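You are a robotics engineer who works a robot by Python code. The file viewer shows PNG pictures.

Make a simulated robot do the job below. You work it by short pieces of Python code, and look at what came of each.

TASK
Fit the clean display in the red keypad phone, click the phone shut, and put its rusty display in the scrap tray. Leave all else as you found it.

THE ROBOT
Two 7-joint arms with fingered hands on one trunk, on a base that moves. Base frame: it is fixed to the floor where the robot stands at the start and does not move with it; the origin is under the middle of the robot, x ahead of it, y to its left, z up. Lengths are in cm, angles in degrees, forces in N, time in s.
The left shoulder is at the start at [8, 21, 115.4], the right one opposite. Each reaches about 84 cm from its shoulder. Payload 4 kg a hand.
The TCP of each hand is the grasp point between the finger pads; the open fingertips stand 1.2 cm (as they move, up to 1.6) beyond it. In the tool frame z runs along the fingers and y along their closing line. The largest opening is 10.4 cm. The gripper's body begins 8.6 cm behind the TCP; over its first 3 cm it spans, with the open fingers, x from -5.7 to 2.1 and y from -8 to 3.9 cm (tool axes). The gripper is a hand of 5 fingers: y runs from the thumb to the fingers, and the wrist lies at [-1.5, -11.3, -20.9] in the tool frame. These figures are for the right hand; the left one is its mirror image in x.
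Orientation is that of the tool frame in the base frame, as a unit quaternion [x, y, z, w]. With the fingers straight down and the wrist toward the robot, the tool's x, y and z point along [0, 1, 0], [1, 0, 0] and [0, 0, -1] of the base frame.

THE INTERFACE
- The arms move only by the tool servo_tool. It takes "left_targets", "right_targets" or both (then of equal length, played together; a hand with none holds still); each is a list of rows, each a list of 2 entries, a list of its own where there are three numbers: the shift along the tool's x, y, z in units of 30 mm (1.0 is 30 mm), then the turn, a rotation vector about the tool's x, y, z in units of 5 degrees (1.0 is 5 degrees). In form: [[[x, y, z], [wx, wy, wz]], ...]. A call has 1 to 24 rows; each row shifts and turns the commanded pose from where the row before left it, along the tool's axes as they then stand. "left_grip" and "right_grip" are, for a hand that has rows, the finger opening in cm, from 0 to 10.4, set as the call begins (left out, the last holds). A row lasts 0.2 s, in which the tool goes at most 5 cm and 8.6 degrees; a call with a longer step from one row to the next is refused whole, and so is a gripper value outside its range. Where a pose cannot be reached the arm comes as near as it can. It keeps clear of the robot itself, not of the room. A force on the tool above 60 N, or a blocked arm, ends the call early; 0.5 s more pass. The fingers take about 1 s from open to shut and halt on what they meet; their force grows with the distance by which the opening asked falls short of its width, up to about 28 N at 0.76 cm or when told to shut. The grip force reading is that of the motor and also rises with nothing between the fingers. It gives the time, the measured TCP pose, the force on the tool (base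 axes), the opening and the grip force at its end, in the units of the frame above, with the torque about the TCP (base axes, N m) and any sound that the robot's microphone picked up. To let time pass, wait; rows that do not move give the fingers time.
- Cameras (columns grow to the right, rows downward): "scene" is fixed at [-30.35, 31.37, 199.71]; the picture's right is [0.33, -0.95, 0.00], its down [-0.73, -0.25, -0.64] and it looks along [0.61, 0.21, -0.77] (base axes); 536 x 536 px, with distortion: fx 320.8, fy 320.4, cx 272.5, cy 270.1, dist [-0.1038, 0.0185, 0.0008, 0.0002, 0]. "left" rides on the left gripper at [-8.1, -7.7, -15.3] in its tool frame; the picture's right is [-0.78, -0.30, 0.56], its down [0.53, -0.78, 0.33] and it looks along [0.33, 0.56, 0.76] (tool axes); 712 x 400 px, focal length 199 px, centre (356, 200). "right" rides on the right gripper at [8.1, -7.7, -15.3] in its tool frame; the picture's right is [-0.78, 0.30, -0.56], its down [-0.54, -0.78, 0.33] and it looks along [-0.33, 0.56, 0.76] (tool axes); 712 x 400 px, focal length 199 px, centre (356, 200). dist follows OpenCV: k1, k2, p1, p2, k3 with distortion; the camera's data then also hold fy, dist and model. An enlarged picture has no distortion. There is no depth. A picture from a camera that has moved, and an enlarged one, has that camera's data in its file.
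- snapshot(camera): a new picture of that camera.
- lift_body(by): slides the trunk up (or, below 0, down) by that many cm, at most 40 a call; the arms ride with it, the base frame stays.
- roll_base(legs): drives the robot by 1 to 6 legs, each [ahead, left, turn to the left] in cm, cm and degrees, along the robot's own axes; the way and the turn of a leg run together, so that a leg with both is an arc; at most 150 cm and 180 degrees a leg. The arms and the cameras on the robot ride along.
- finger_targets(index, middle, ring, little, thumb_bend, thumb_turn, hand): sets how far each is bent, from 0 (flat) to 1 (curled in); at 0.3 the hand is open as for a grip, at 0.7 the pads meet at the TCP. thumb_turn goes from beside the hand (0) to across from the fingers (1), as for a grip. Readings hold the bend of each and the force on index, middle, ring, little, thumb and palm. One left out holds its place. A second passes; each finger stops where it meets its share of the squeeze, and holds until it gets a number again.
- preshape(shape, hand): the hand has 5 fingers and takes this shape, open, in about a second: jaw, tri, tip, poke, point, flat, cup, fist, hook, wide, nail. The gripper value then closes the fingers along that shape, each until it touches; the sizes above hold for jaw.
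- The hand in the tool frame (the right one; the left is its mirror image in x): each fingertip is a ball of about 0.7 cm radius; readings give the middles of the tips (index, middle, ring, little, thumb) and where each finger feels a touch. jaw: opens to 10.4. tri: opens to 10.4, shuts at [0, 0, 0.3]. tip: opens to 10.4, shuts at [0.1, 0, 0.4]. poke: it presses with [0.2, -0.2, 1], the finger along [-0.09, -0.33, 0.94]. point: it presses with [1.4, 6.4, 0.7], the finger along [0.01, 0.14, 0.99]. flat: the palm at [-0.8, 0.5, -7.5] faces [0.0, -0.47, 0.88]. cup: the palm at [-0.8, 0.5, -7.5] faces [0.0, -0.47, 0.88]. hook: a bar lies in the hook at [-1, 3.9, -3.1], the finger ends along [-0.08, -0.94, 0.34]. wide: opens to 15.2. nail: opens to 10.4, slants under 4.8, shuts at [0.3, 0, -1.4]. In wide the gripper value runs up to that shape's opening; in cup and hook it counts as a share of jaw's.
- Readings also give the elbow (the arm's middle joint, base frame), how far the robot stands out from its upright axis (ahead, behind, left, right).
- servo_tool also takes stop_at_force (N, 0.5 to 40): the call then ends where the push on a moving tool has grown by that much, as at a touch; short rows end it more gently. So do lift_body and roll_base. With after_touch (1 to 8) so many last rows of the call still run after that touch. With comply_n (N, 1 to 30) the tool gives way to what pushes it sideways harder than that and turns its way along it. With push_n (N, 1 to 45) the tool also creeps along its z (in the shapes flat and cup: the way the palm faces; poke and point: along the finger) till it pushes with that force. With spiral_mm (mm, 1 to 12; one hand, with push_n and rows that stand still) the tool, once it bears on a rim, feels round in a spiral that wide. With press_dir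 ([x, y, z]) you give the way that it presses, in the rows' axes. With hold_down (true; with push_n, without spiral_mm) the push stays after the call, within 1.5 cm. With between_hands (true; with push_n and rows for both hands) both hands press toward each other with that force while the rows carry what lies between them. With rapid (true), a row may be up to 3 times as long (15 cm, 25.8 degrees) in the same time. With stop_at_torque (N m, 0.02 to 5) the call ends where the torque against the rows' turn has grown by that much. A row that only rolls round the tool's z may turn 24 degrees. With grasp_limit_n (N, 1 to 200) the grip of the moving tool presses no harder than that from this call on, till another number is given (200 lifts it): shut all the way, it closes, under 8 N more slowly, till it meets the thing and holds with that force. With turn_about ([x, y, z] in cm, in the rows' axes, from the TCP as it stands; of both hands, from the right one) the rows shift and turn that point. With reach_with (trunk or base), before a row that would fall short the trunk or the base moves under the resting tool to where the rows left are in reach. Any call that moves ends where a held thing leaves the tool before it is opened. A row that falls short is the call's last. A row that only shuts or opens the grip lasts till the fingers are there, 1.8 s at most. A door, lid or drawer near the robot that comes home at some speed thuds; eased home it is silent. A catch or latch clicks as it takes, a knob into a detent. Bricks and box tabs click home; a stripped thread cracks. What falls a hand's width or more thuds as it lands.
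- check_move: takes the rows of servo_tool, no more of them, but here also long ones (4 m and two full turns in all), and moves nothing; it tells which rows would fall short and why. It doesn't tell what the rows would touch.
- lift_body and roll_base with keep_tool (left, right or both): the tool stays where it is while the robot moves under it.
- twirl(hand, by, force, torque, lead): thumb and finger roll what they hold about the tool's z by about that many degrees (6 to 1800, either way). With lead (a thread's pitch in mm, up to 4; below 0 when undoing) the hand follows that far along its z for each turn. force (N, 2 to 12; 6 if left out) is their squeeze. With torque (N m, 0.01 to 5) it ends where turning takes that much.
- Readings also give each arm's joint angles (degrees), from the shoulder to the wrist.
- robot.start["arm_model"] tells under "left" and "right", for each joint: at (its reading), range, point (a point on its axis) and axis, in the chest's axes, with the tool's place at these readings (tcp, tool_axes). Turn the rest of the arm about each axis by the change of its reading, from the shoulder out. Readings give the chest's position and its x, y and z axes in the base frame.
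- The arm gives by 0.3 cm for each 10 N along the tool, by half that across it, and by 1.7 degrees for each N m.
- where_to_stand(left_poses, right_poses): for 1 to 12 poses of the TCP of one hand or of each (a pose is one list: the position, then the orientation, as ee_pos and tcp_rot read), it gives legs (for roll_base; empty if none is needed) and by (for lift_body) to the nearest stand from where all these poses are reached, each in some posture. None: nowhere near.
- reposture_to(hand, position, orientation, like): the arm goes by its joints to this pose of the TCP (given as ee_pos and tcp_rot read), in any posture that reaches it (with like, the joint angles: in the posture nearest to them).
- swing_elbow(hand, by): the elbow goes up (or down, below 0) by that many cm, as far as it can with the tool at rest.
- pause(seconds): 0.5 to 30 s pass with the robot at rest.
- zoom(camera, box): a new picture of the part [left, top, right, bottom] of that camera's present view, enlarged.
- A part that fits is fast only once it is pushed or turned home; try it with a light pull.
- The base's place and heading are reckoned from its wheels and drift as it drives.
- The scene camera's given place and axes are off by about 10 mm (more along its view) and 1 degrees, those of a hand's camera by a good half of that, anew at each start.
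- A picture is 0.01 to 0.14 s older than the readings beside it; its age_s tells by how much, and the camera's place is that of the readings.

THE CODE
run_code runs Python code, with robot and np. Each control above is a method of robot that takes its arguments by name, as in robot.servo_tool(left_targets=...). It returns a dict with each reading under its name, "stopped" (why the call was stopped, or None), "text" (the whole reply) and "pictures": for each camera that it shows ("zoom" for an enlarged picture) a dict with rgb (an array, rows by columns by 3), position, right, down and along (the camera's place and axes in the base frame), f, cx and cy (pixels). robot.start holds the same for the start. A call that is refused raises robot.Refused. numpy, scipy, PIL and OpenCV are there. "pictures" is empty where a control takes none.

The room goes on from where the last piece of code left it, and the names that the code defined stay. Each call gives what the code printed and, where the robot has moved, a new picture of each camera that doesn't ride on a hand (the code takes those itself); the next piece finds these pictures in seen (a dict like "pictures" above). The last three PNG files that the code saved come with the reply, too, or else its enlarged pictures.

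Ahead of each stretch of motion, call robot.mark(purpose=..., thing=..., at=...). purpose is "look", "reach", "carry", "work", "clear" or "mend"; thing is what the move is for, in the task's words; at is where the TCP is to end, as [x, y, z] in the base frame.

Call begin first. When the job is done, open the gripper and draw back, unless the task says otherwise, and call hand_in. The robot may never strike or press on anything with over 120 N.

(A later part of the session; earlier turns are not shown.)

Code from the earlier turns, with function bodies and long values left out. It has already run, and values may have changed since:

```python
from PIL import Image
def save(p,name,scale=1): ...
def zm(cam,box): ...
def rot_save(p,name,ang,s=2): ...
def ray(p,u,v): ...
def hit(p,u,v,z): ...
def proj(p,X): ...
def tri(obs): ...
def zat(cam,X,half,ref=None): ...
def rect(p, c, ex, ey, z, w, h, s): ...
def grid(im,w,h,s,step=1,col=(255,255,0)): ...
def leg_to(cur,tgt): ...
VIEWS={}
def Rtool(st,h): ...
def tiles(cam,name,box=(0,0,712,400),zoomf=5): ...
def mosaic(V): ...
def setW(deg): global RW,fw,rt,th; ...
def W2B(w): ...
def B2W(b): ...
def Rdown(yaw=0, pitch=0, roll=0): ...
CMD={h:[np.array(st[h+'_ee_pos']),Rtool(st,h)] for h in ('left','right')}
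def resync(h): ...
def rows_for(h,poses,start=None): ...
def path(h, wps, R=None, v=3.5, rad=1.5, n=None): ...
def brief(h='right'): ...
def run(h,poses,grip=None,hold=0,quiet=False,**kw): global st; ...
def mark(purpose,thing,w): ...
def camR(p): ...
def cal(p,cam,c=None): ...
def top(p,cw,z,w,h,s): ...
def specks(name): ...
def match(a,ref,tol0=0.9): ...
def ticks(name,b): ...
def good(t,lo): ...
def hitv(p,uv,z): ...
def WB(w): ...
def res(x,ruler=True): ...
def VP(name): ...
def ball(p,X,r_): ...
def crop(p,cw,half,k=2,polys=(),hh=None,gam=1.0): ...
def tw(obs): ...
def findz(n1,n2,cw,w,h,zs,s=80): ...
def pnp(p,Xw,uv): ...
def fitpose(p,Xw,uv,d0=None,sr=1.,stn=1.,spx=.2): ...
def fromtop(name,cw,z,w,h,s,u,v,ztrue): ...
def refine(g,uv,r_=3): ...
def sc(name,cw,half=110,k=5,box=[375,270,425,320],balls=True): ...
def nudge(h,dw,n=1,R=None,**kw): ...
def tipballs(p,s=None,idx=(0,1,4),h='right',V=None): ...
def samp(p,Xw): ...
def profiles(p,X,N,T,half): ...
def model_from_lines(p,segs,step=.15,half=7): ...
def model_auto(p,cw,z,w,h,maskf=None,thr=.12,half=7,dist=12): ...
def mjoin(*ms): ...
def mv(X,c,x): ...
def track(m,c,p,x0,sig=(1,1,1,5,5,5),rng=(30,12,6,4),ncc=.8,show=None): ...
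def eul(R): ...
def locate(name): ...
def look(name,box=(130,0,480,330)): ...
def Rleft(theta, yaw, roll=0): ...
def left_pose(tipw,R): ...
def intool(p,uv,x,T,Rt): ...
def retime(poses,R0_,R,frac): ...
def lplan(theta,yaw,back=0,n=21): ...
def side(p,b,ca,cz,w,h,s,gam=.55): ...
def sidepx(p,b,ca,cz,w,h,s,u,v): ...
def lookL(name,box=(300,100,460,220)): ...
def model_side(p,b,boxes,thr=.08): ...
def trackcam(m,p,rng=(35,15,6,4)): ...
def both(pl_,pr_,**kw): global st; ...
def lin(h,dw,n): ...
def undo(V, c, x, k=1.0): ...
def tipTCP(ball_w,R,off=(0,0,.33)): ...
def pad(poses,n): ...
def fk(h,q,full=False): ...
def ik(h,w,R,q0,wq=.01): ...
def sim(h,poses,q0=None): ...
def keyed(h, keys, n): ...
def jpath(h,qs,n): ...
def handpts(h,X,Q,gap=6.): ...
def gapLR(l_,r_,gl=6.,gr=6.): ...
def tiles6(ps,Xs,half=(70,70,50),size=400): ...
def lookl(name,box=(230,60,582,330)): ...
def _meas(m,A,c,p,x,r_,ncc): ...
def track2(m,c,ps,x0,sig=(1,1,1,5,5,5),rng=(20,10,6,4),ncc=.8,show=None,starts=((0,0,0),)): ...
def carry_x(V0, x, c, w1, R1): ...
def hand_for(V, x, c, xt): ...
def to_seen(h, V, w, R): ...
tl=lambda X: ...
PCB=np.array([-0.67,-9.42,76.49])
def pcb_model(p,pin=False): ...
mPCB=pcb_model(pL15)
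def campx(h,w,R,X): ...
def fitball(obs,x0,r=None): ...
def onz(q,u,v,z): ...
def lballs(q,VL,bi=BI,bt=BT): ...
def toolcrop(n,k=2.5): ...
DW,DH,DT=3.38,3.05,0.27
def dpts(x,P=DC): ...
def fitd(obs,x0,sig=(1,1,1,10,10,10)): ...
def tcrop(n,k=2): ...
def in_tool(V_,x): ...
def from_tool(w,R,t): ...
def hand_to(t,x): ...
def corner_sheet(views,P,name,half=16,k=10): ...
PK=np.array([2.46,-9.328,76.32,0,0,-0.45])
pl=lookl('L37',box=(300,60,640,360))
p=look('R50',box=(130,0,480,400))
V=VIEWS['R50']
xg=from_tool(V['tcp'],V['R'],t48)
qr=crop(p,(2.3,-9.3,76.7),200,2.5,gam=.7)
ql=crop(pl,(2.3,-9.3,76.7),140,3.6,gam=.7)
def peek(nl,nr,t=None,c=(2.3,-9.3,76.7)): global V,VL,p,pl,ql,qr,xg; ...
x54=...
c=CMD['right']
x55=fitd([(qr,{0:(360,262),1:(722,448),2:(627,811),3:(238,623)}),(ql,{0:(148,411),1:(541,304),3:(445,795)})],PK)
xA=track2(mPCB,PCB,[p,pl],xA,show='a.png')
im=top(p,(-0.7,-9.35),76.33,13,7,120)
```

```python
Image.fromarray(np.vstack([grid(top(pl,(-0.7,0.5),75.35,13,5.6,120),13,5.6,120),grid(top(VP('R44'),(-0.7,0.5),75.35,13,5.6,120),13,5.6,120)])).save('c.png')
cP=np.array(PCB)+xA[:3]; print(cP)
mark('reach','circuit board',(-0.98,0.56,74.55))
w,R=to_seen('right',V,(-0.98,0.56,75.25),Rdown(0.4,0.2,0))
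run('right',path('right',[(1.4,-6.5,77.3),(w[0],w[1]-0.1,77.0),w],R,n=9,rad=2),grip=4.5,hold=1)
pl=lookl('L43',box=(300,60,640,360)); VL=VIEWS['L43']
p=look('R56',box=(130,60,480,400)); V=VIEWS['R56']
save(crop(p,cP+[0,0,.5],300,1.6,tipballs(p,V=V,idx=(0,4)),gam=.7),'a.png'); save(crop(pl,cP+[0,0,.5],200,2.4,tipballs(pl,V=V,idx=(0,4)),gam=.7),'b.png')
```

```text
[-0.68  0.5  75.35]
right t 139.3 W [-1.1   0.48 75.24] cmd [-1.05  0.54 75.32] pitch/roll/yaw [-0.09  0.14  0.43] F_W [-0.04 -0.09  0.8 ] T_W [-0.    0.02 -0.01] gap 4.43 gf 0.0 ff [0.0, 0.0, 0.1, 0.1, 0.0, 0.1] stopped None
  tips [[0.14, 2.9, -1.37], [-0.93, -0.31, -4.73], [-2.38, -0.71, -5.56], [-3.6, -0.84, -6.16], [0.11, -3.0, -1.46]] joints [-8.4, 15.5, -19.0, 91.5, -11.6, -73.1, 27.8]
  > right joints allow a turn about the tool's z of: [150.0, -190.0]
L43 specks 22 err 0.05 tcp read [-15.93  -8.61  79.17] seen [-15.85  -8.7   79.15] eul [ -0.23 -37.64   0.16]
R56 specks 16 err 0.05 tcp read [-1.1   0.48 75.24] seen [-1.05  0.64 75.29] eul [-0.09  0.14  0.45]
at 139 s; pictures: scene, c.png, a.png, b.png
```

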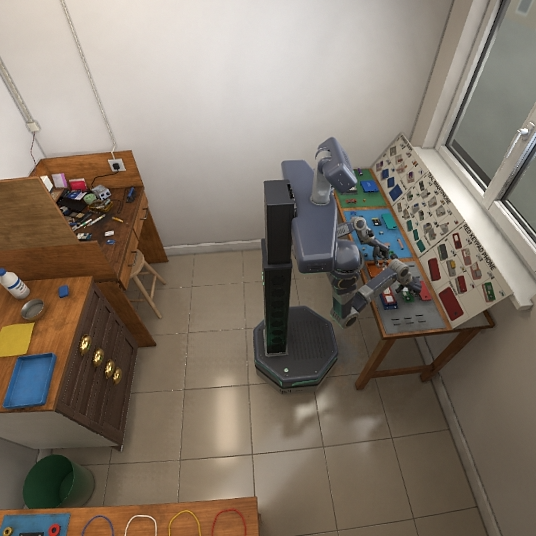

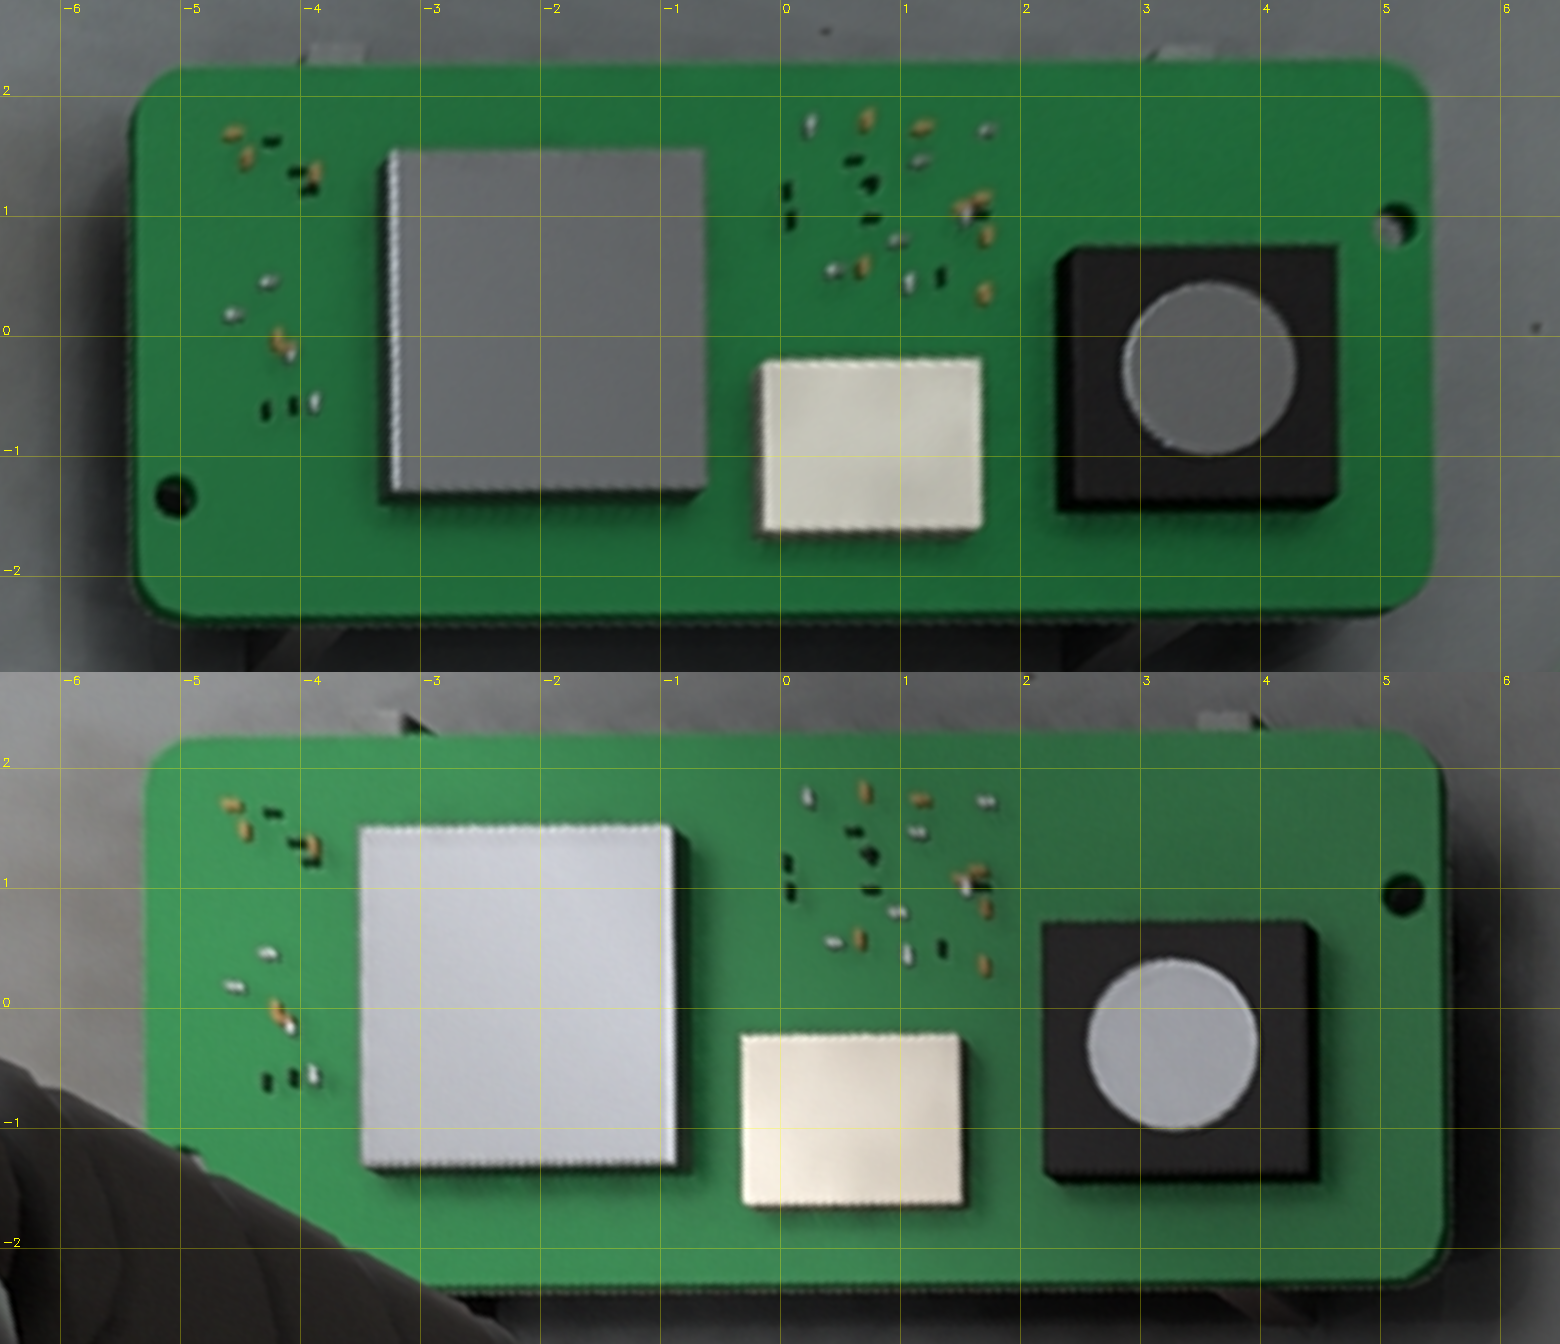

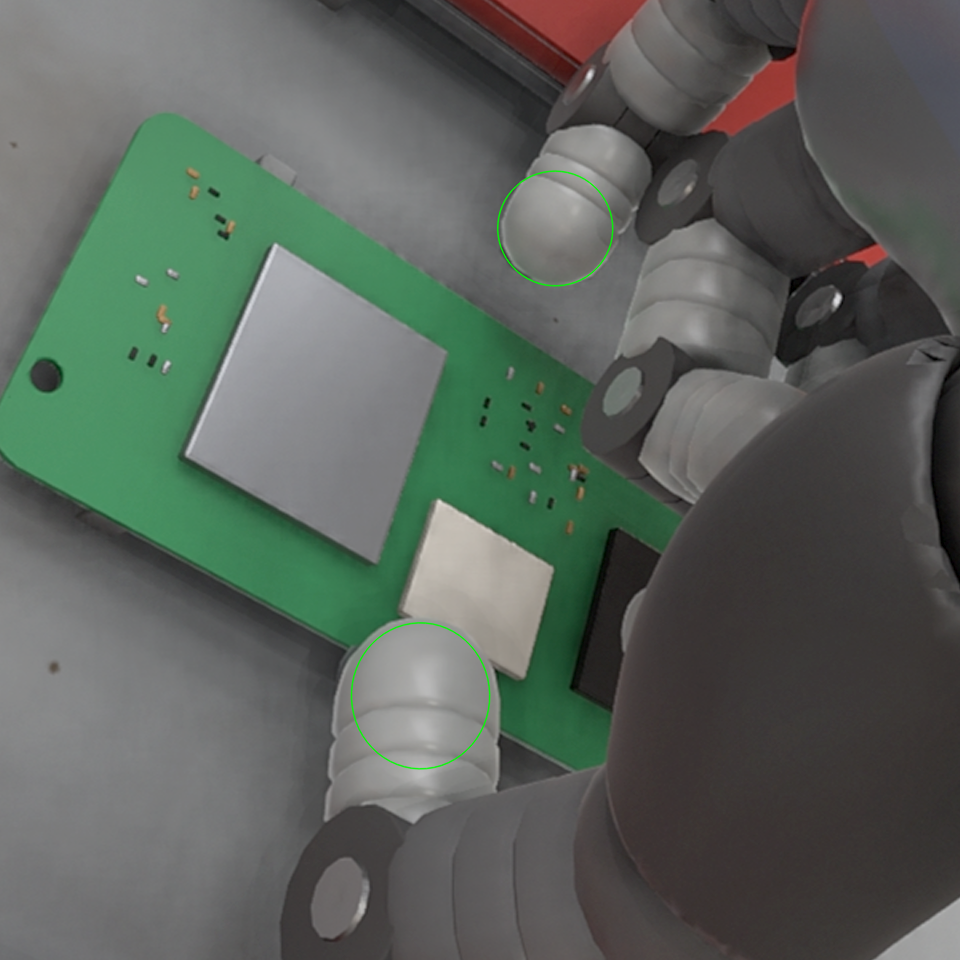

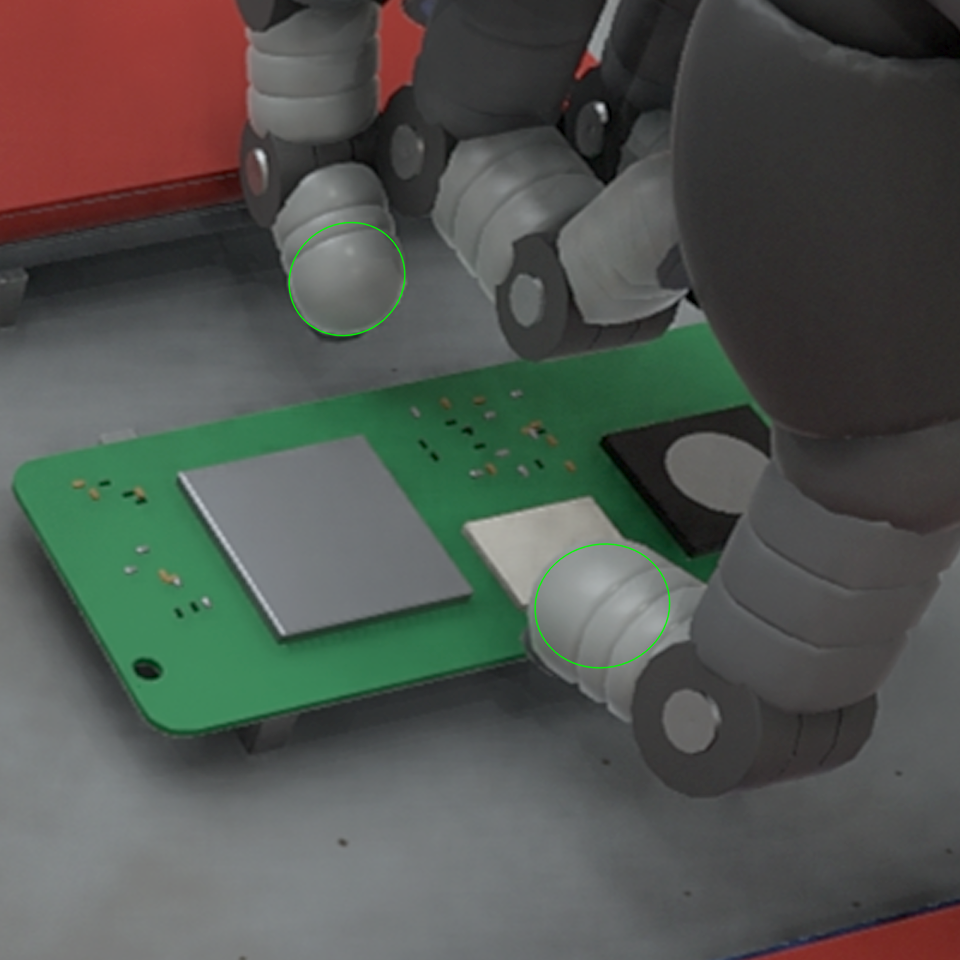

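```python
w,R=to_seen('right',V,(-0.98,0.52,74.52),Rdown(0.4,0.2,0))
c0=B2W(CMD['right'][0])
run('right',path('right',[(w[0],w[1],c0[2]-0.25),w],R,n=4,rad=.2),hold=1,stop_at_force=2)
pl=lookl('L44',box=(300,60,640,360)); VL=VIEWS['L44']
p=look('R57',box=(130,60,480,400)); V=VIEWS['R57']
save(crop(p,cP+[0,0,.5],300,1.6,tipballs(p,V=V,idx=(0,4)),gam=.7),'a.png'); save(crop(pl,cP+[0,0,.5],200,2.4,tipballs(pl,V=V,idx=(0,4)),gam=.7),'b.png')
```

```text
right t 140.7 W [-0.93  0.42 74.4 ] cmd [-0.98  0.42 74.55] pitch/roll/yaw [0.28 0.17 0.54] F_W [ 0.02 -1.34 -0.1 ] T_W [ 0.   -0.01  0.03] gap 4.43 gf 0.1 ff [0.0, 0.0, 0.1, 0.0, 0.0, 0.0] stopped None
  tips [[0.14, 2.9, -1.37], [-0.93, -0.31, -4.73], [-2.38, -0.71, -5.56], [-3.6, -0.84, -6.16], [0.11, -3.0, -1.46]] joints [-8.3, 14.4, -19.0, 90.9, -12.3, -71.0, 28.1]
  > right joints allow a turn about the tool's z of: [150.0, -190.0]
L44 specks 20 err 0.04 tcp read [-15.94  -8.6   79.17] seen [-15.85  -8.7   79.15] eul [ -0.24 -37.63   0.17]
R57 specks 15 err 0.04 tcp read [-0.93  0.42 74.4 ] seen [-0.91  0.56 74.44] eul [0.38 0.08 0.42]
at 141 s; pictures: scene, a.png, b.png
```

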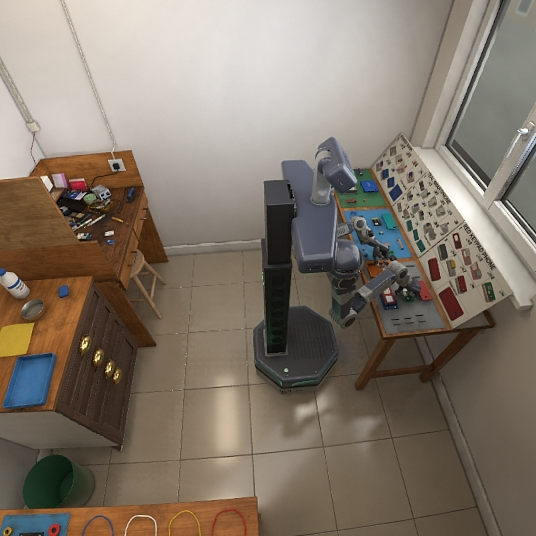

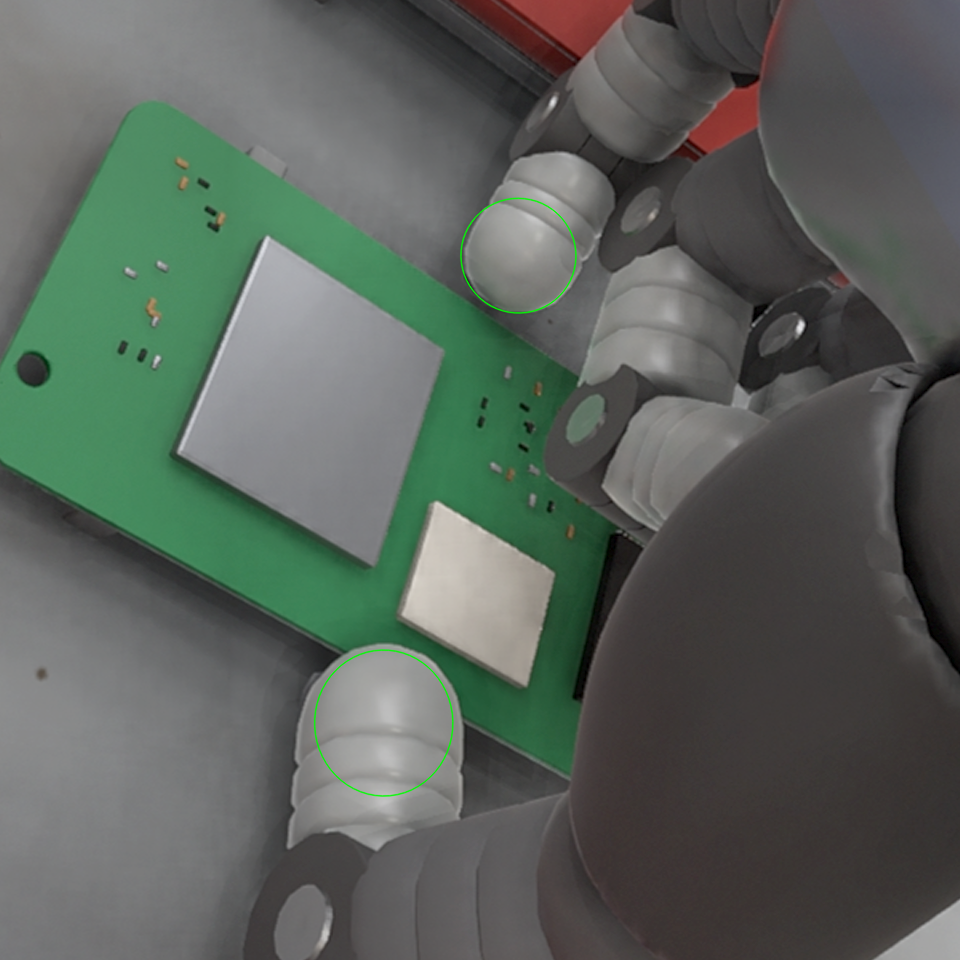

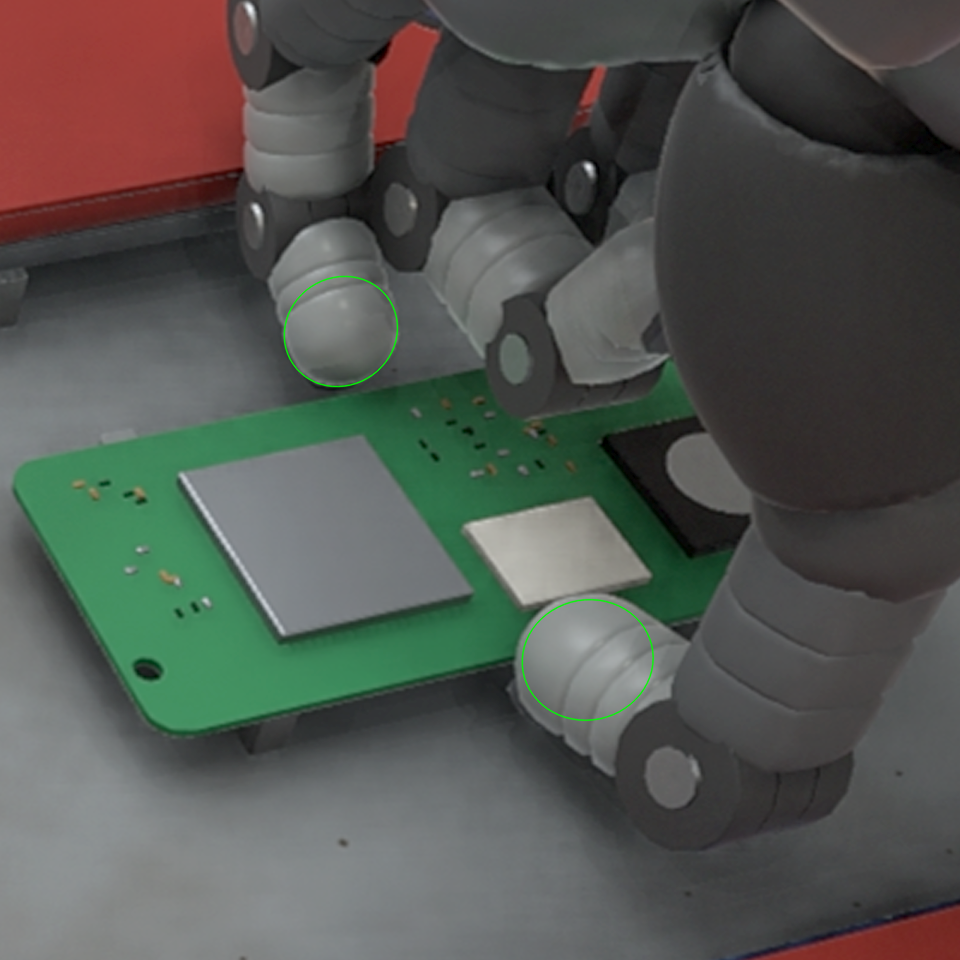

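```python
mark('work','circuit board',(-0.91,0.54,74.5))
nudge('right',(0,-0.02,0.05),1,grip=0,hold=4,grasp_limit_n=5)
pl=lookl('L45',box=(300,60,640,360)); VL=VIEWS['L45']
p=look('R58',box=(130,60,480,400)); V=VIEWS['R58']
x58=track2(mPCB,PCB,[p,pl],xA,show='a.png')
save(crop(pl,cP+[0,0,.5],200,2.4,gam=.7),'b.png')
```

```text
right t 142.4 W [-0.91  0.42 74.44] cmd [-0.98  0.4  74.6 ] pitch/roll/yaw [0.5  0.12 0.54] F_W [ 1.18 -1.23  1.2 ] T_W [ 0.   -0.02  0.02] gap 4.03 gf 5.4 ff [4.4, 0.0, 0.0, 0.0, 4.8, 0.0] stopped None
  tips [[0.14, 2.7, -1.4], [-0.87, -0.34, -5.62], [-2.49, -0.55, -6.32], [-3.61, -0.57, -6.88], [0.12, -2.87, -1.54]] joints [-8.2, 14.4, -19.0, 91.0, -12.3, -71.1, 28.1]
  > right_mean force: [-0.47, 0.12, 0.38]
  > right_touch: [[-0.12, 2.27, -0.86], -, -, -, [-0.07, -2.31, -0.82]]
  > right joints allow a turn about the tool's z of: [150.0, -190.0]
L45 specks 19 err 0.04 tcp read [-15.93  -8.6   79.17] seen [-15.85  -8.7   79.15] eul [ -0.24 -37.63   0.16]
R58 specks 15 err 0.05 tcp read [-0.91  0.42 74.44] seen [-0.89  0.55 74.47] eul [0.4  0.09 0.4 ]
  track2: used [427, 477] of 576 med 0.24px shift [-0.03  9.92 -1.14] rot [-0.01  0.03  0.64] sd [0.   0.   0.   0.07 0.04 0.03]
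at 142 s; pictures: scene, a.png, b.png
```

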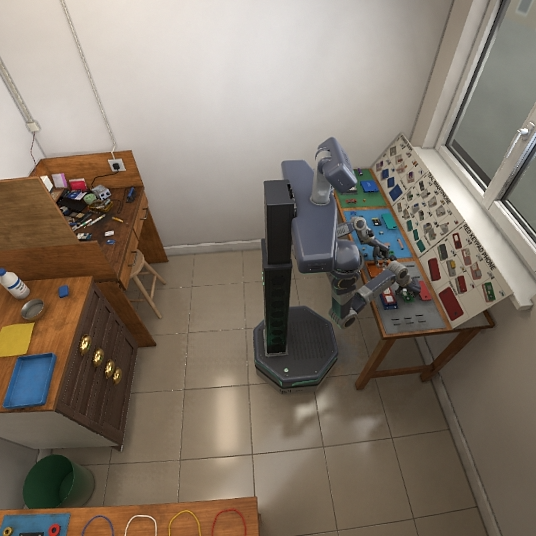

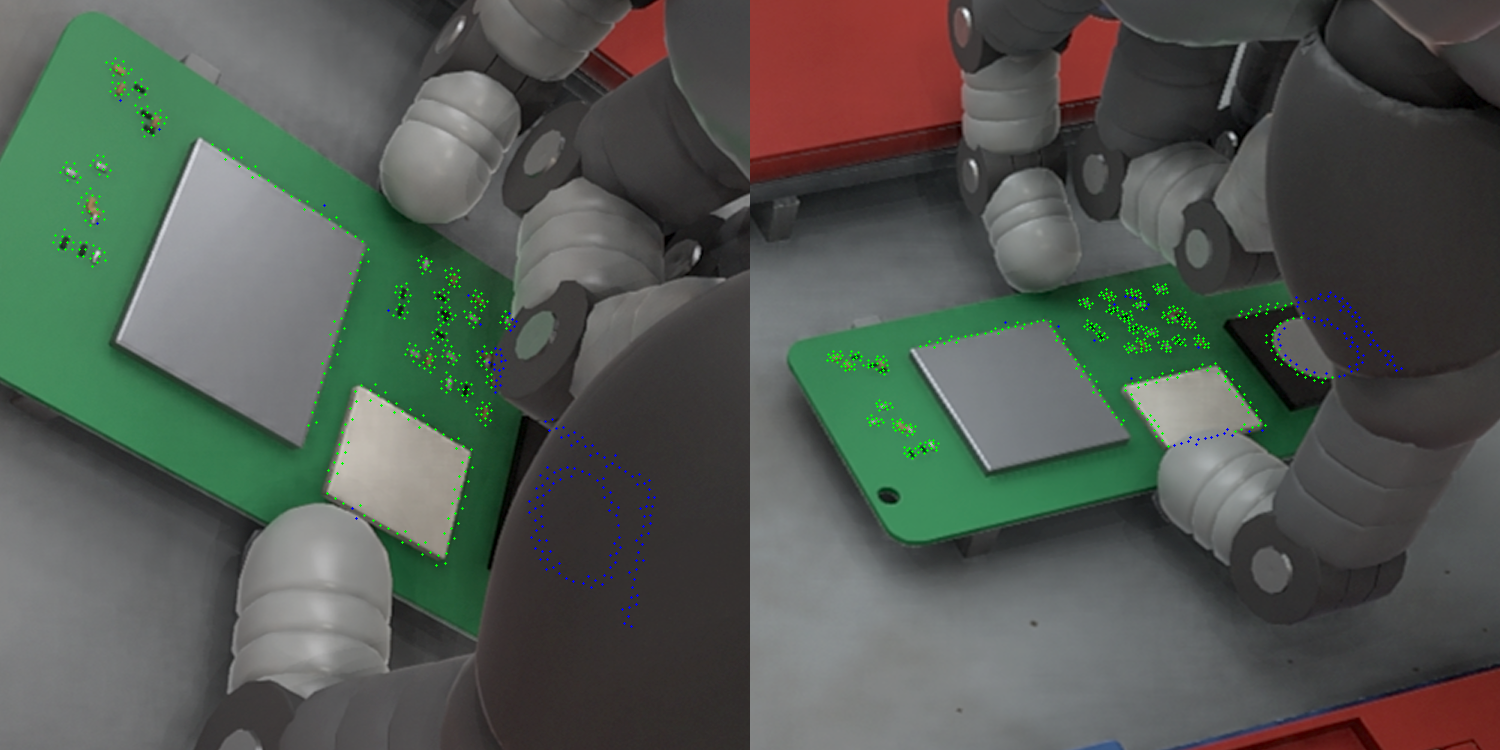

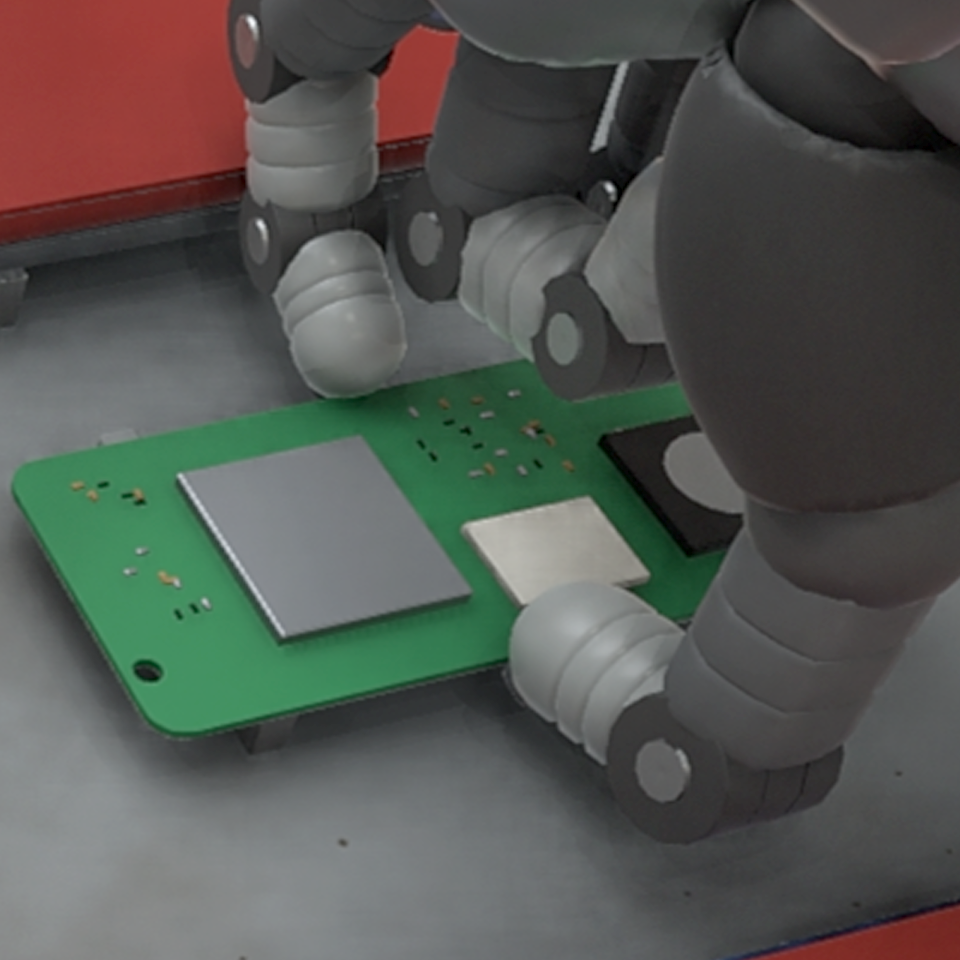

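```python
xT=np.array([-0.03,0.02,0,0,0,0.12])
wT,RT=hand_for(V,x58,PCB,xT); print(wT,eul(RT))
mark('carry','circuit board',wT)
V58=V
c0=B2W(CMD['right'][0])
run('right',path('right',[c0+[0,0,2.2],c0+[0,-1.0,3.0]],n=5,rad=1))
pl=lookl('L46',box=(300,60,640,360)); VL=VIEWS['L46']
p=look('R59',box=(130,60,480,400)); V=VIEWS['R59']
xg=carry_x(V58,x58,PCB,V['tcp'],V['R']); print(xg)
x59=track2(mPCB,PCB,[p,pl],xg,show='a.png',starts=((0,0,0),(0,0,0,0,3,0),(0,0,0,0,-3,0)))
```

```text
[-0.89 -9.35 75.61] [ 0.41  0.05 -0.12]
right t 143.8 W [-0.83 -0.54 77.33] cmd [-0.98 -0.6  77.6 ] pitch/roll/yaw [ 0.26 -0.41  0.31] F_W [ 0.48  0.54 -0.1 ] T_W [-0.02 -0.01  0.01] gap 4.02 gf 4.8 ff [4.1, 0.1, 0.1, 0.0, 4.2, 0.0] stopped None
  tips [[0.14, 2.7, -1.4], [-0.81, -0.29, -5.69], [-2.49, -0.55, -6.32], [-3.69, -0.57, -6.87], [0.12, -2.87, -1.54]] joints [-8.8, 14.9, -19.2, 96.6, -12.5, -77.5, 27.3]
  > right_touch: [[-0.26, 2.31, -0.84], -, -, -, [0.05, -2.27, -0.83]]
  > right joints allow a turn about the tool's z of: [160.0, -210.0]
L46 specks 21 err 0.05 tcp read [-15.94  -8.6   79.17] seen [-15.85  -8.7   79.15] eul [ -0.25 -37.64   0.18]
R59 specks 16 err 0.04 tcp read [-0.83 -0.54 77.33] seen [-0.85 -0.52 77.51] eul [ 0.38 -0.37  0.38]
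[ 0.    8.85  1.9  -0.04 -0.43  0.62]
  track2: used [402, 509] of 576 med 0.24px shift [-0.01  8.87  1.89] rot [-0.54 -4.77  0.65] sd [0.   0.   0.   0.07 0.04 0.03]
at 144 s; pictures: scene, a.png
```

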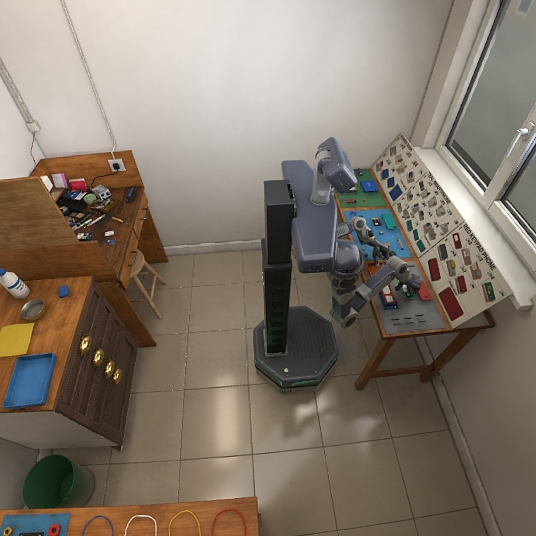

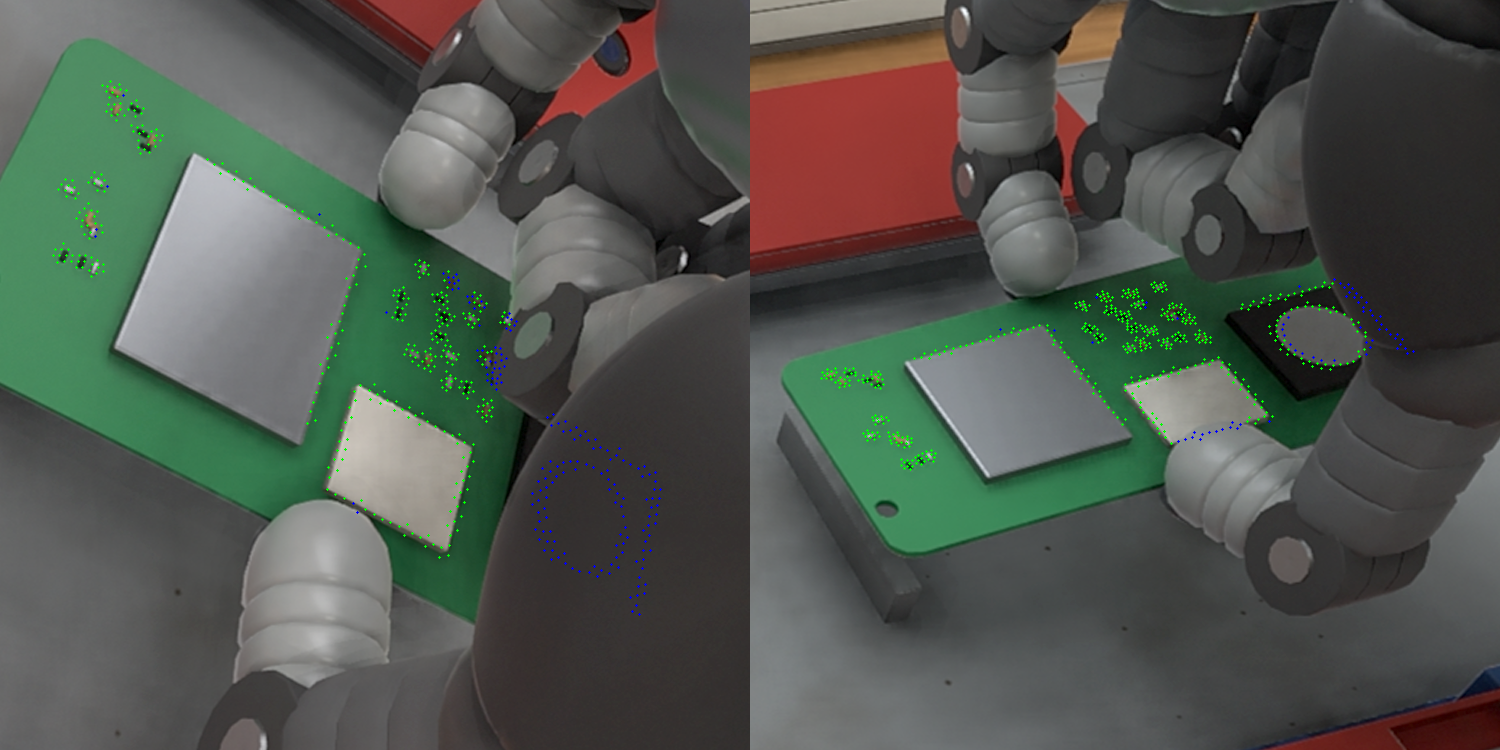

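```python
V59=V
wT,RT=hand_for(V59,x59,PCB,xT+[0,0,0.68,0,0,0]); print(wT,eul(RT))
w,R=to_seen('right',V59,wT,RT)
run('right',path('right',[(w[0],w[1]+1.2,77.5),w],R,n=8,rad=1.2),hold=1)
pl=lookl('L47',box=(300,60,640,360)); VL=VIEWS['L47']
p=look('R60',box=(130,0,480,400)); V=VIEWS['R60']
xg=carry_x(V59,x59,PCB,V['tcp'],V['R']); print(xg)
x60=track2(mPCB,PCB,[p,pl],xg,show='a.png')
```

```text
[-0.95 -9.36 76.31] [ 0.92  4.4  -0.14]
right t 145.8 W [-1.01 -9.47 76.33] cmd [-1.07 -9.44 76.41] pitch/roll/yaw [0.89 4.38 0.13] F_W [-0.76  0.03 -0.3 ] T_W [-0.04 -0.01  0.02] gap 4.02 gf 4.8 ff [4.2, 0.1, 0.0, 0.0, 4.3, 0.0] stopped None
  tips [[0.14, 2.7, -1.4], [-0.81, -0.29, -5.69], [-2.49, -0.55, -6.32], [-3.69, -0.57, -6.87], [0.12, -2.87, -1.54]] joints [-9.7, -3.7, -20.1, 111.7, -16.3, -73.0, 30.5]
  > right_touch: [[-0.27, 2.29, -0.77], -, -, -, [0.0, -2.26, -0.76]]
  > right joints allow a turn about the tool's z of: [60.0, -240.0]
L47 specks 28 err 0.05 tcp read [-15.93  -8.6   79.17] seen [-15.84  -8.7   79.15] eul [ -0.24 -37.64   0.16]
R60 specks 22 err 0.03 tcp read [-1.01 -9.47 76.33] seen [-0.99 -9.45 76.33] eul [ 0.93  4.4  -0.03]
[-0.07 -0.08  0.7   0.01 -0.    0.23]
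  track2: used [411, 509] of 576 med 0.26px shift [-0.07 -0.07  0.69] rot [ 0.05 -0.82  0.18] sd [0.   0.   0.   0.06 0.03 0.02]
at 146 s; pictures: scene, a.png
```

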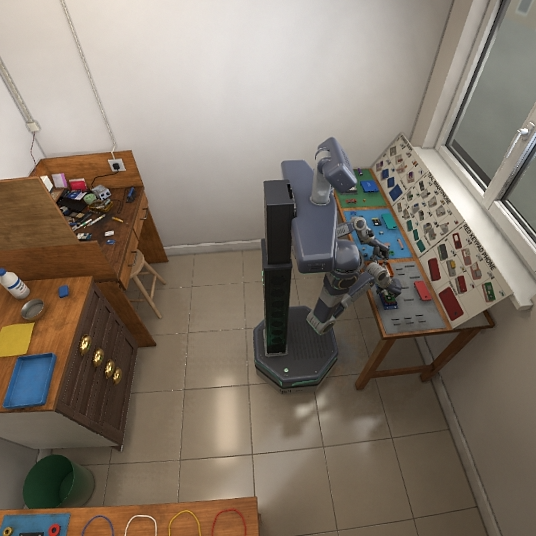

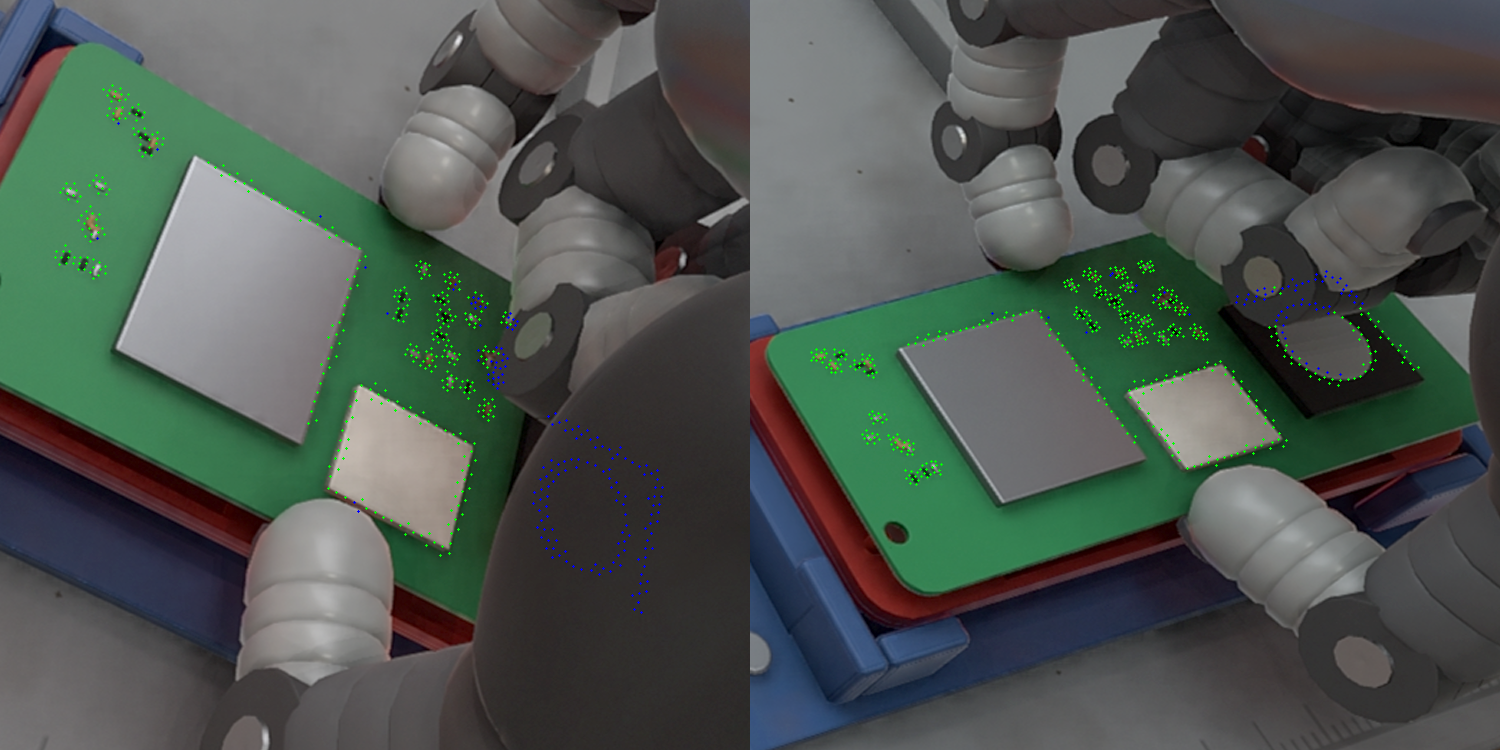

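```python
V60=V
wT,RT=hand_for(V60,x60,PCB,xT+[0,0,0.45,0,0,0]); w,R=to_seen('right',V60,wT,RT)
run('right',path('right',[w],R,n=2),hold=1,stop_at_force=2)
pl=lookl('L48',box=(300,60,640,360)); VL=VIEWS['L48']
p=look('R61',box=(130,0,480,400)); V=VIEWS['R61']
xg=carry_x(V60,x60,PCB,V['tcp'],V['R']); print(xg)
x61=track2(mPCB,PCB,[p,pl],xg,show='a.png')
def holes(): Image.fromarray(np.hstack([crop(q,c,40,5,gam=.7)['rgb'] for q,c in ((p,(-5.76,-10.7,76.7)),(pl,(-5.76,-10.7,76.7)),(pl,(4.47,-8.47,76.7)))])).save('b.png')
holes()
```

```text
right t 146.6 W [-1.   -9.45 76.08] cmd [-1.04 -9.34 76.17] pitch/roll/yaw [0.87 5.33 0.13] F_W [ 1.11  0.24 -1.3 ] T_W [ 0.02 -0.02 -0.02] gap 4.02 gf 5.2 ff [4.2, 0.1, 0.1, 0.0, 4.2, 0.1] stopped None
  tips [[0.14, 2.7, -1.4], [-0.81, -0.29, -5.69], [-2.49, -0.55, -6.32], [-3.69, -0.57, -6.87], [0.12, -2.87, -1.54]] joints [-9.3, -4.1, -19.7, 111.5, -15.3, -72.0, 30.1]
  > right_touch: [[-0.25, 2.31, -0.8], -, -, -, [-0.08, -2.33, -0.83]]
  > right joints allow a turn about the tool's z of: [60.0, -240.0]
L48 specks 29 err 0.04 tcp read [-15.93  -8.6   79.17] seen [-15.84  -8.7   79.15] eul [ -0.23 -37.64   0.17]
R61 specks 22 err 0.03 tcp read [-1.   -9.45 76.08] seen [-0.98 -9.41 76.11] eul [0.82 5.2  0.03]
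[-0.05 -0.03  0.46 -0.06 -0.02  0.25]
  track2: used [416, 508] of 576 med 0.26px shift [-0.05 -0.03  0.47] rot [-0.07 -0.06  0.25] sd [0.   0.   0.   0.06 0.03 0.02]
at 147 s; pictures: scene, a.png, b.png
```

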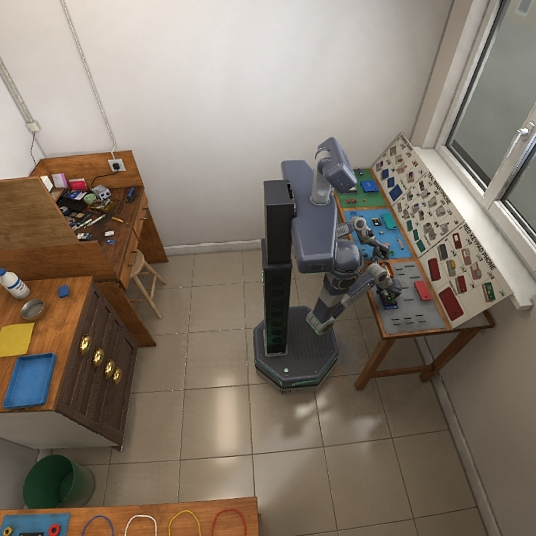

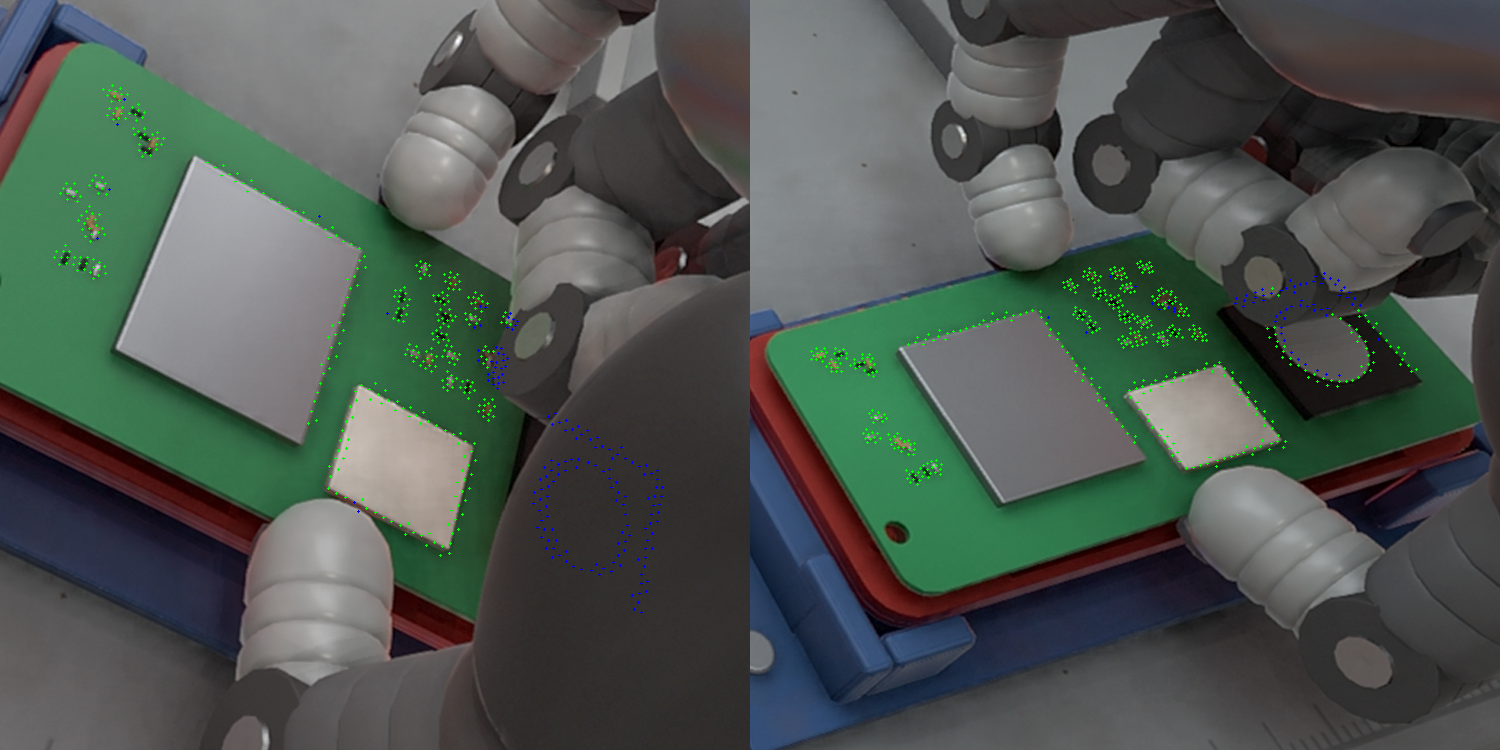

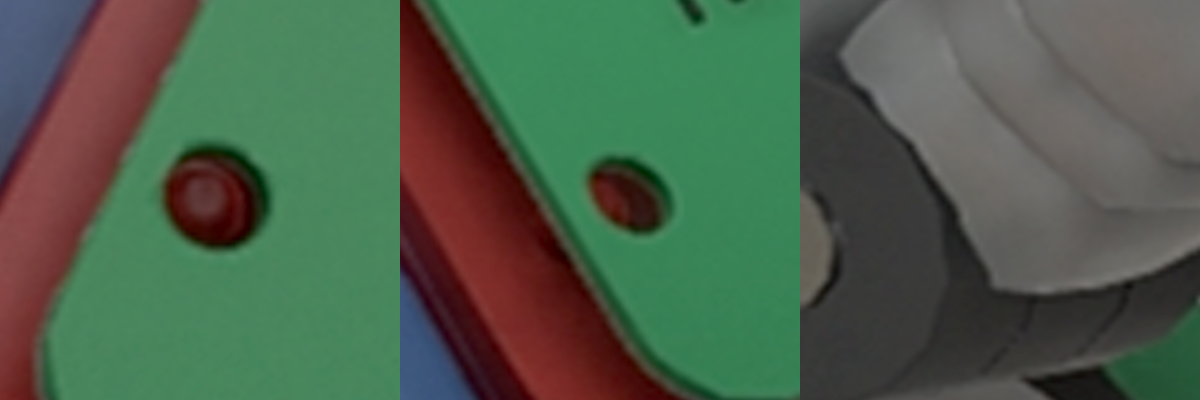

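```python
V61=V
nudge('right',(0.01,0.04,-0.45),4,hold=1,stop_at_force=2)
pl=lookl('L49',box=(300,60,640,360)); VL=VIEWS['L49']
p=look('R62',box=(130,0,480,400)); V=VIEWS['R62']
xg=carry_x(V61,x61,PCB,V['tcp'],V['R']); print(xg)
x62=track2(mPCB,PCB,[p,pl],xg,show='a.png')
holes()
```

```text
right t 148.2 W [-1.04 -9.29 75.61] cmd [-1.04 -9.29 75.61] pitch/roll/yaw [0.87 5.33 0.13] F_W [-0.13 -0.27 -0.1 ] T_W [-0.03 -0.01 -0.01] gap 3.97 gf 4.9 ff [3.7, 0.0, 0.0, 0.0, 3.7, 0.0] stopped stopped in row 5 (right hand): the force on the tool changed by as much as was asked; the commanded pose now lies on the row's line, as far along as the tool got
  tips [[0.14, 2.7, -1.4], [-0.81, -0.29, -5.69], [-2.51, -0.46, -6.43], [-3.69, -0.57, -6.87], [0.22, -2.76, -1.4]] joints [-9.2, -4.0, -19.6, 110.8, -15.3, -71.3, 30.2]
  > right_touch: [[-0.21, 2.09, -0.78], -, -, -, [0.09, -2.26, -0.65]]
  > right joints allow a turn about the tool's z of: [70.0, -240.0]
  > stopped in row 5 (right hand): the force on the tool changed by as much as was asked; the commanded pose now lies on the row's line, as far along as the tool got
L49 specks 29 err 0.04 tcp read [-15.93  -8.6   79.17] seen [-15.84  -8.69  79.15] eul [ -0.23 -37.63   0.16]
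R62 specks 21 err 0.04 tcp read [-1.04 -9.29 75.61] seen [-1.02 -9.25 75.8 ] eul [0.85 5.2  0.04]
[-0.1   0.13  0.16 -0.05 -0.07  0.26]
  track2: used [429, 513] of 576 med 0.25px shift [-0.14  0.08  0.14] rot [ 0.66  0.01 -0.55] sd [0.   0.   0.   0.06 0.03 0.02]
at 148 s; pictures: scene, a.png, b.png
```

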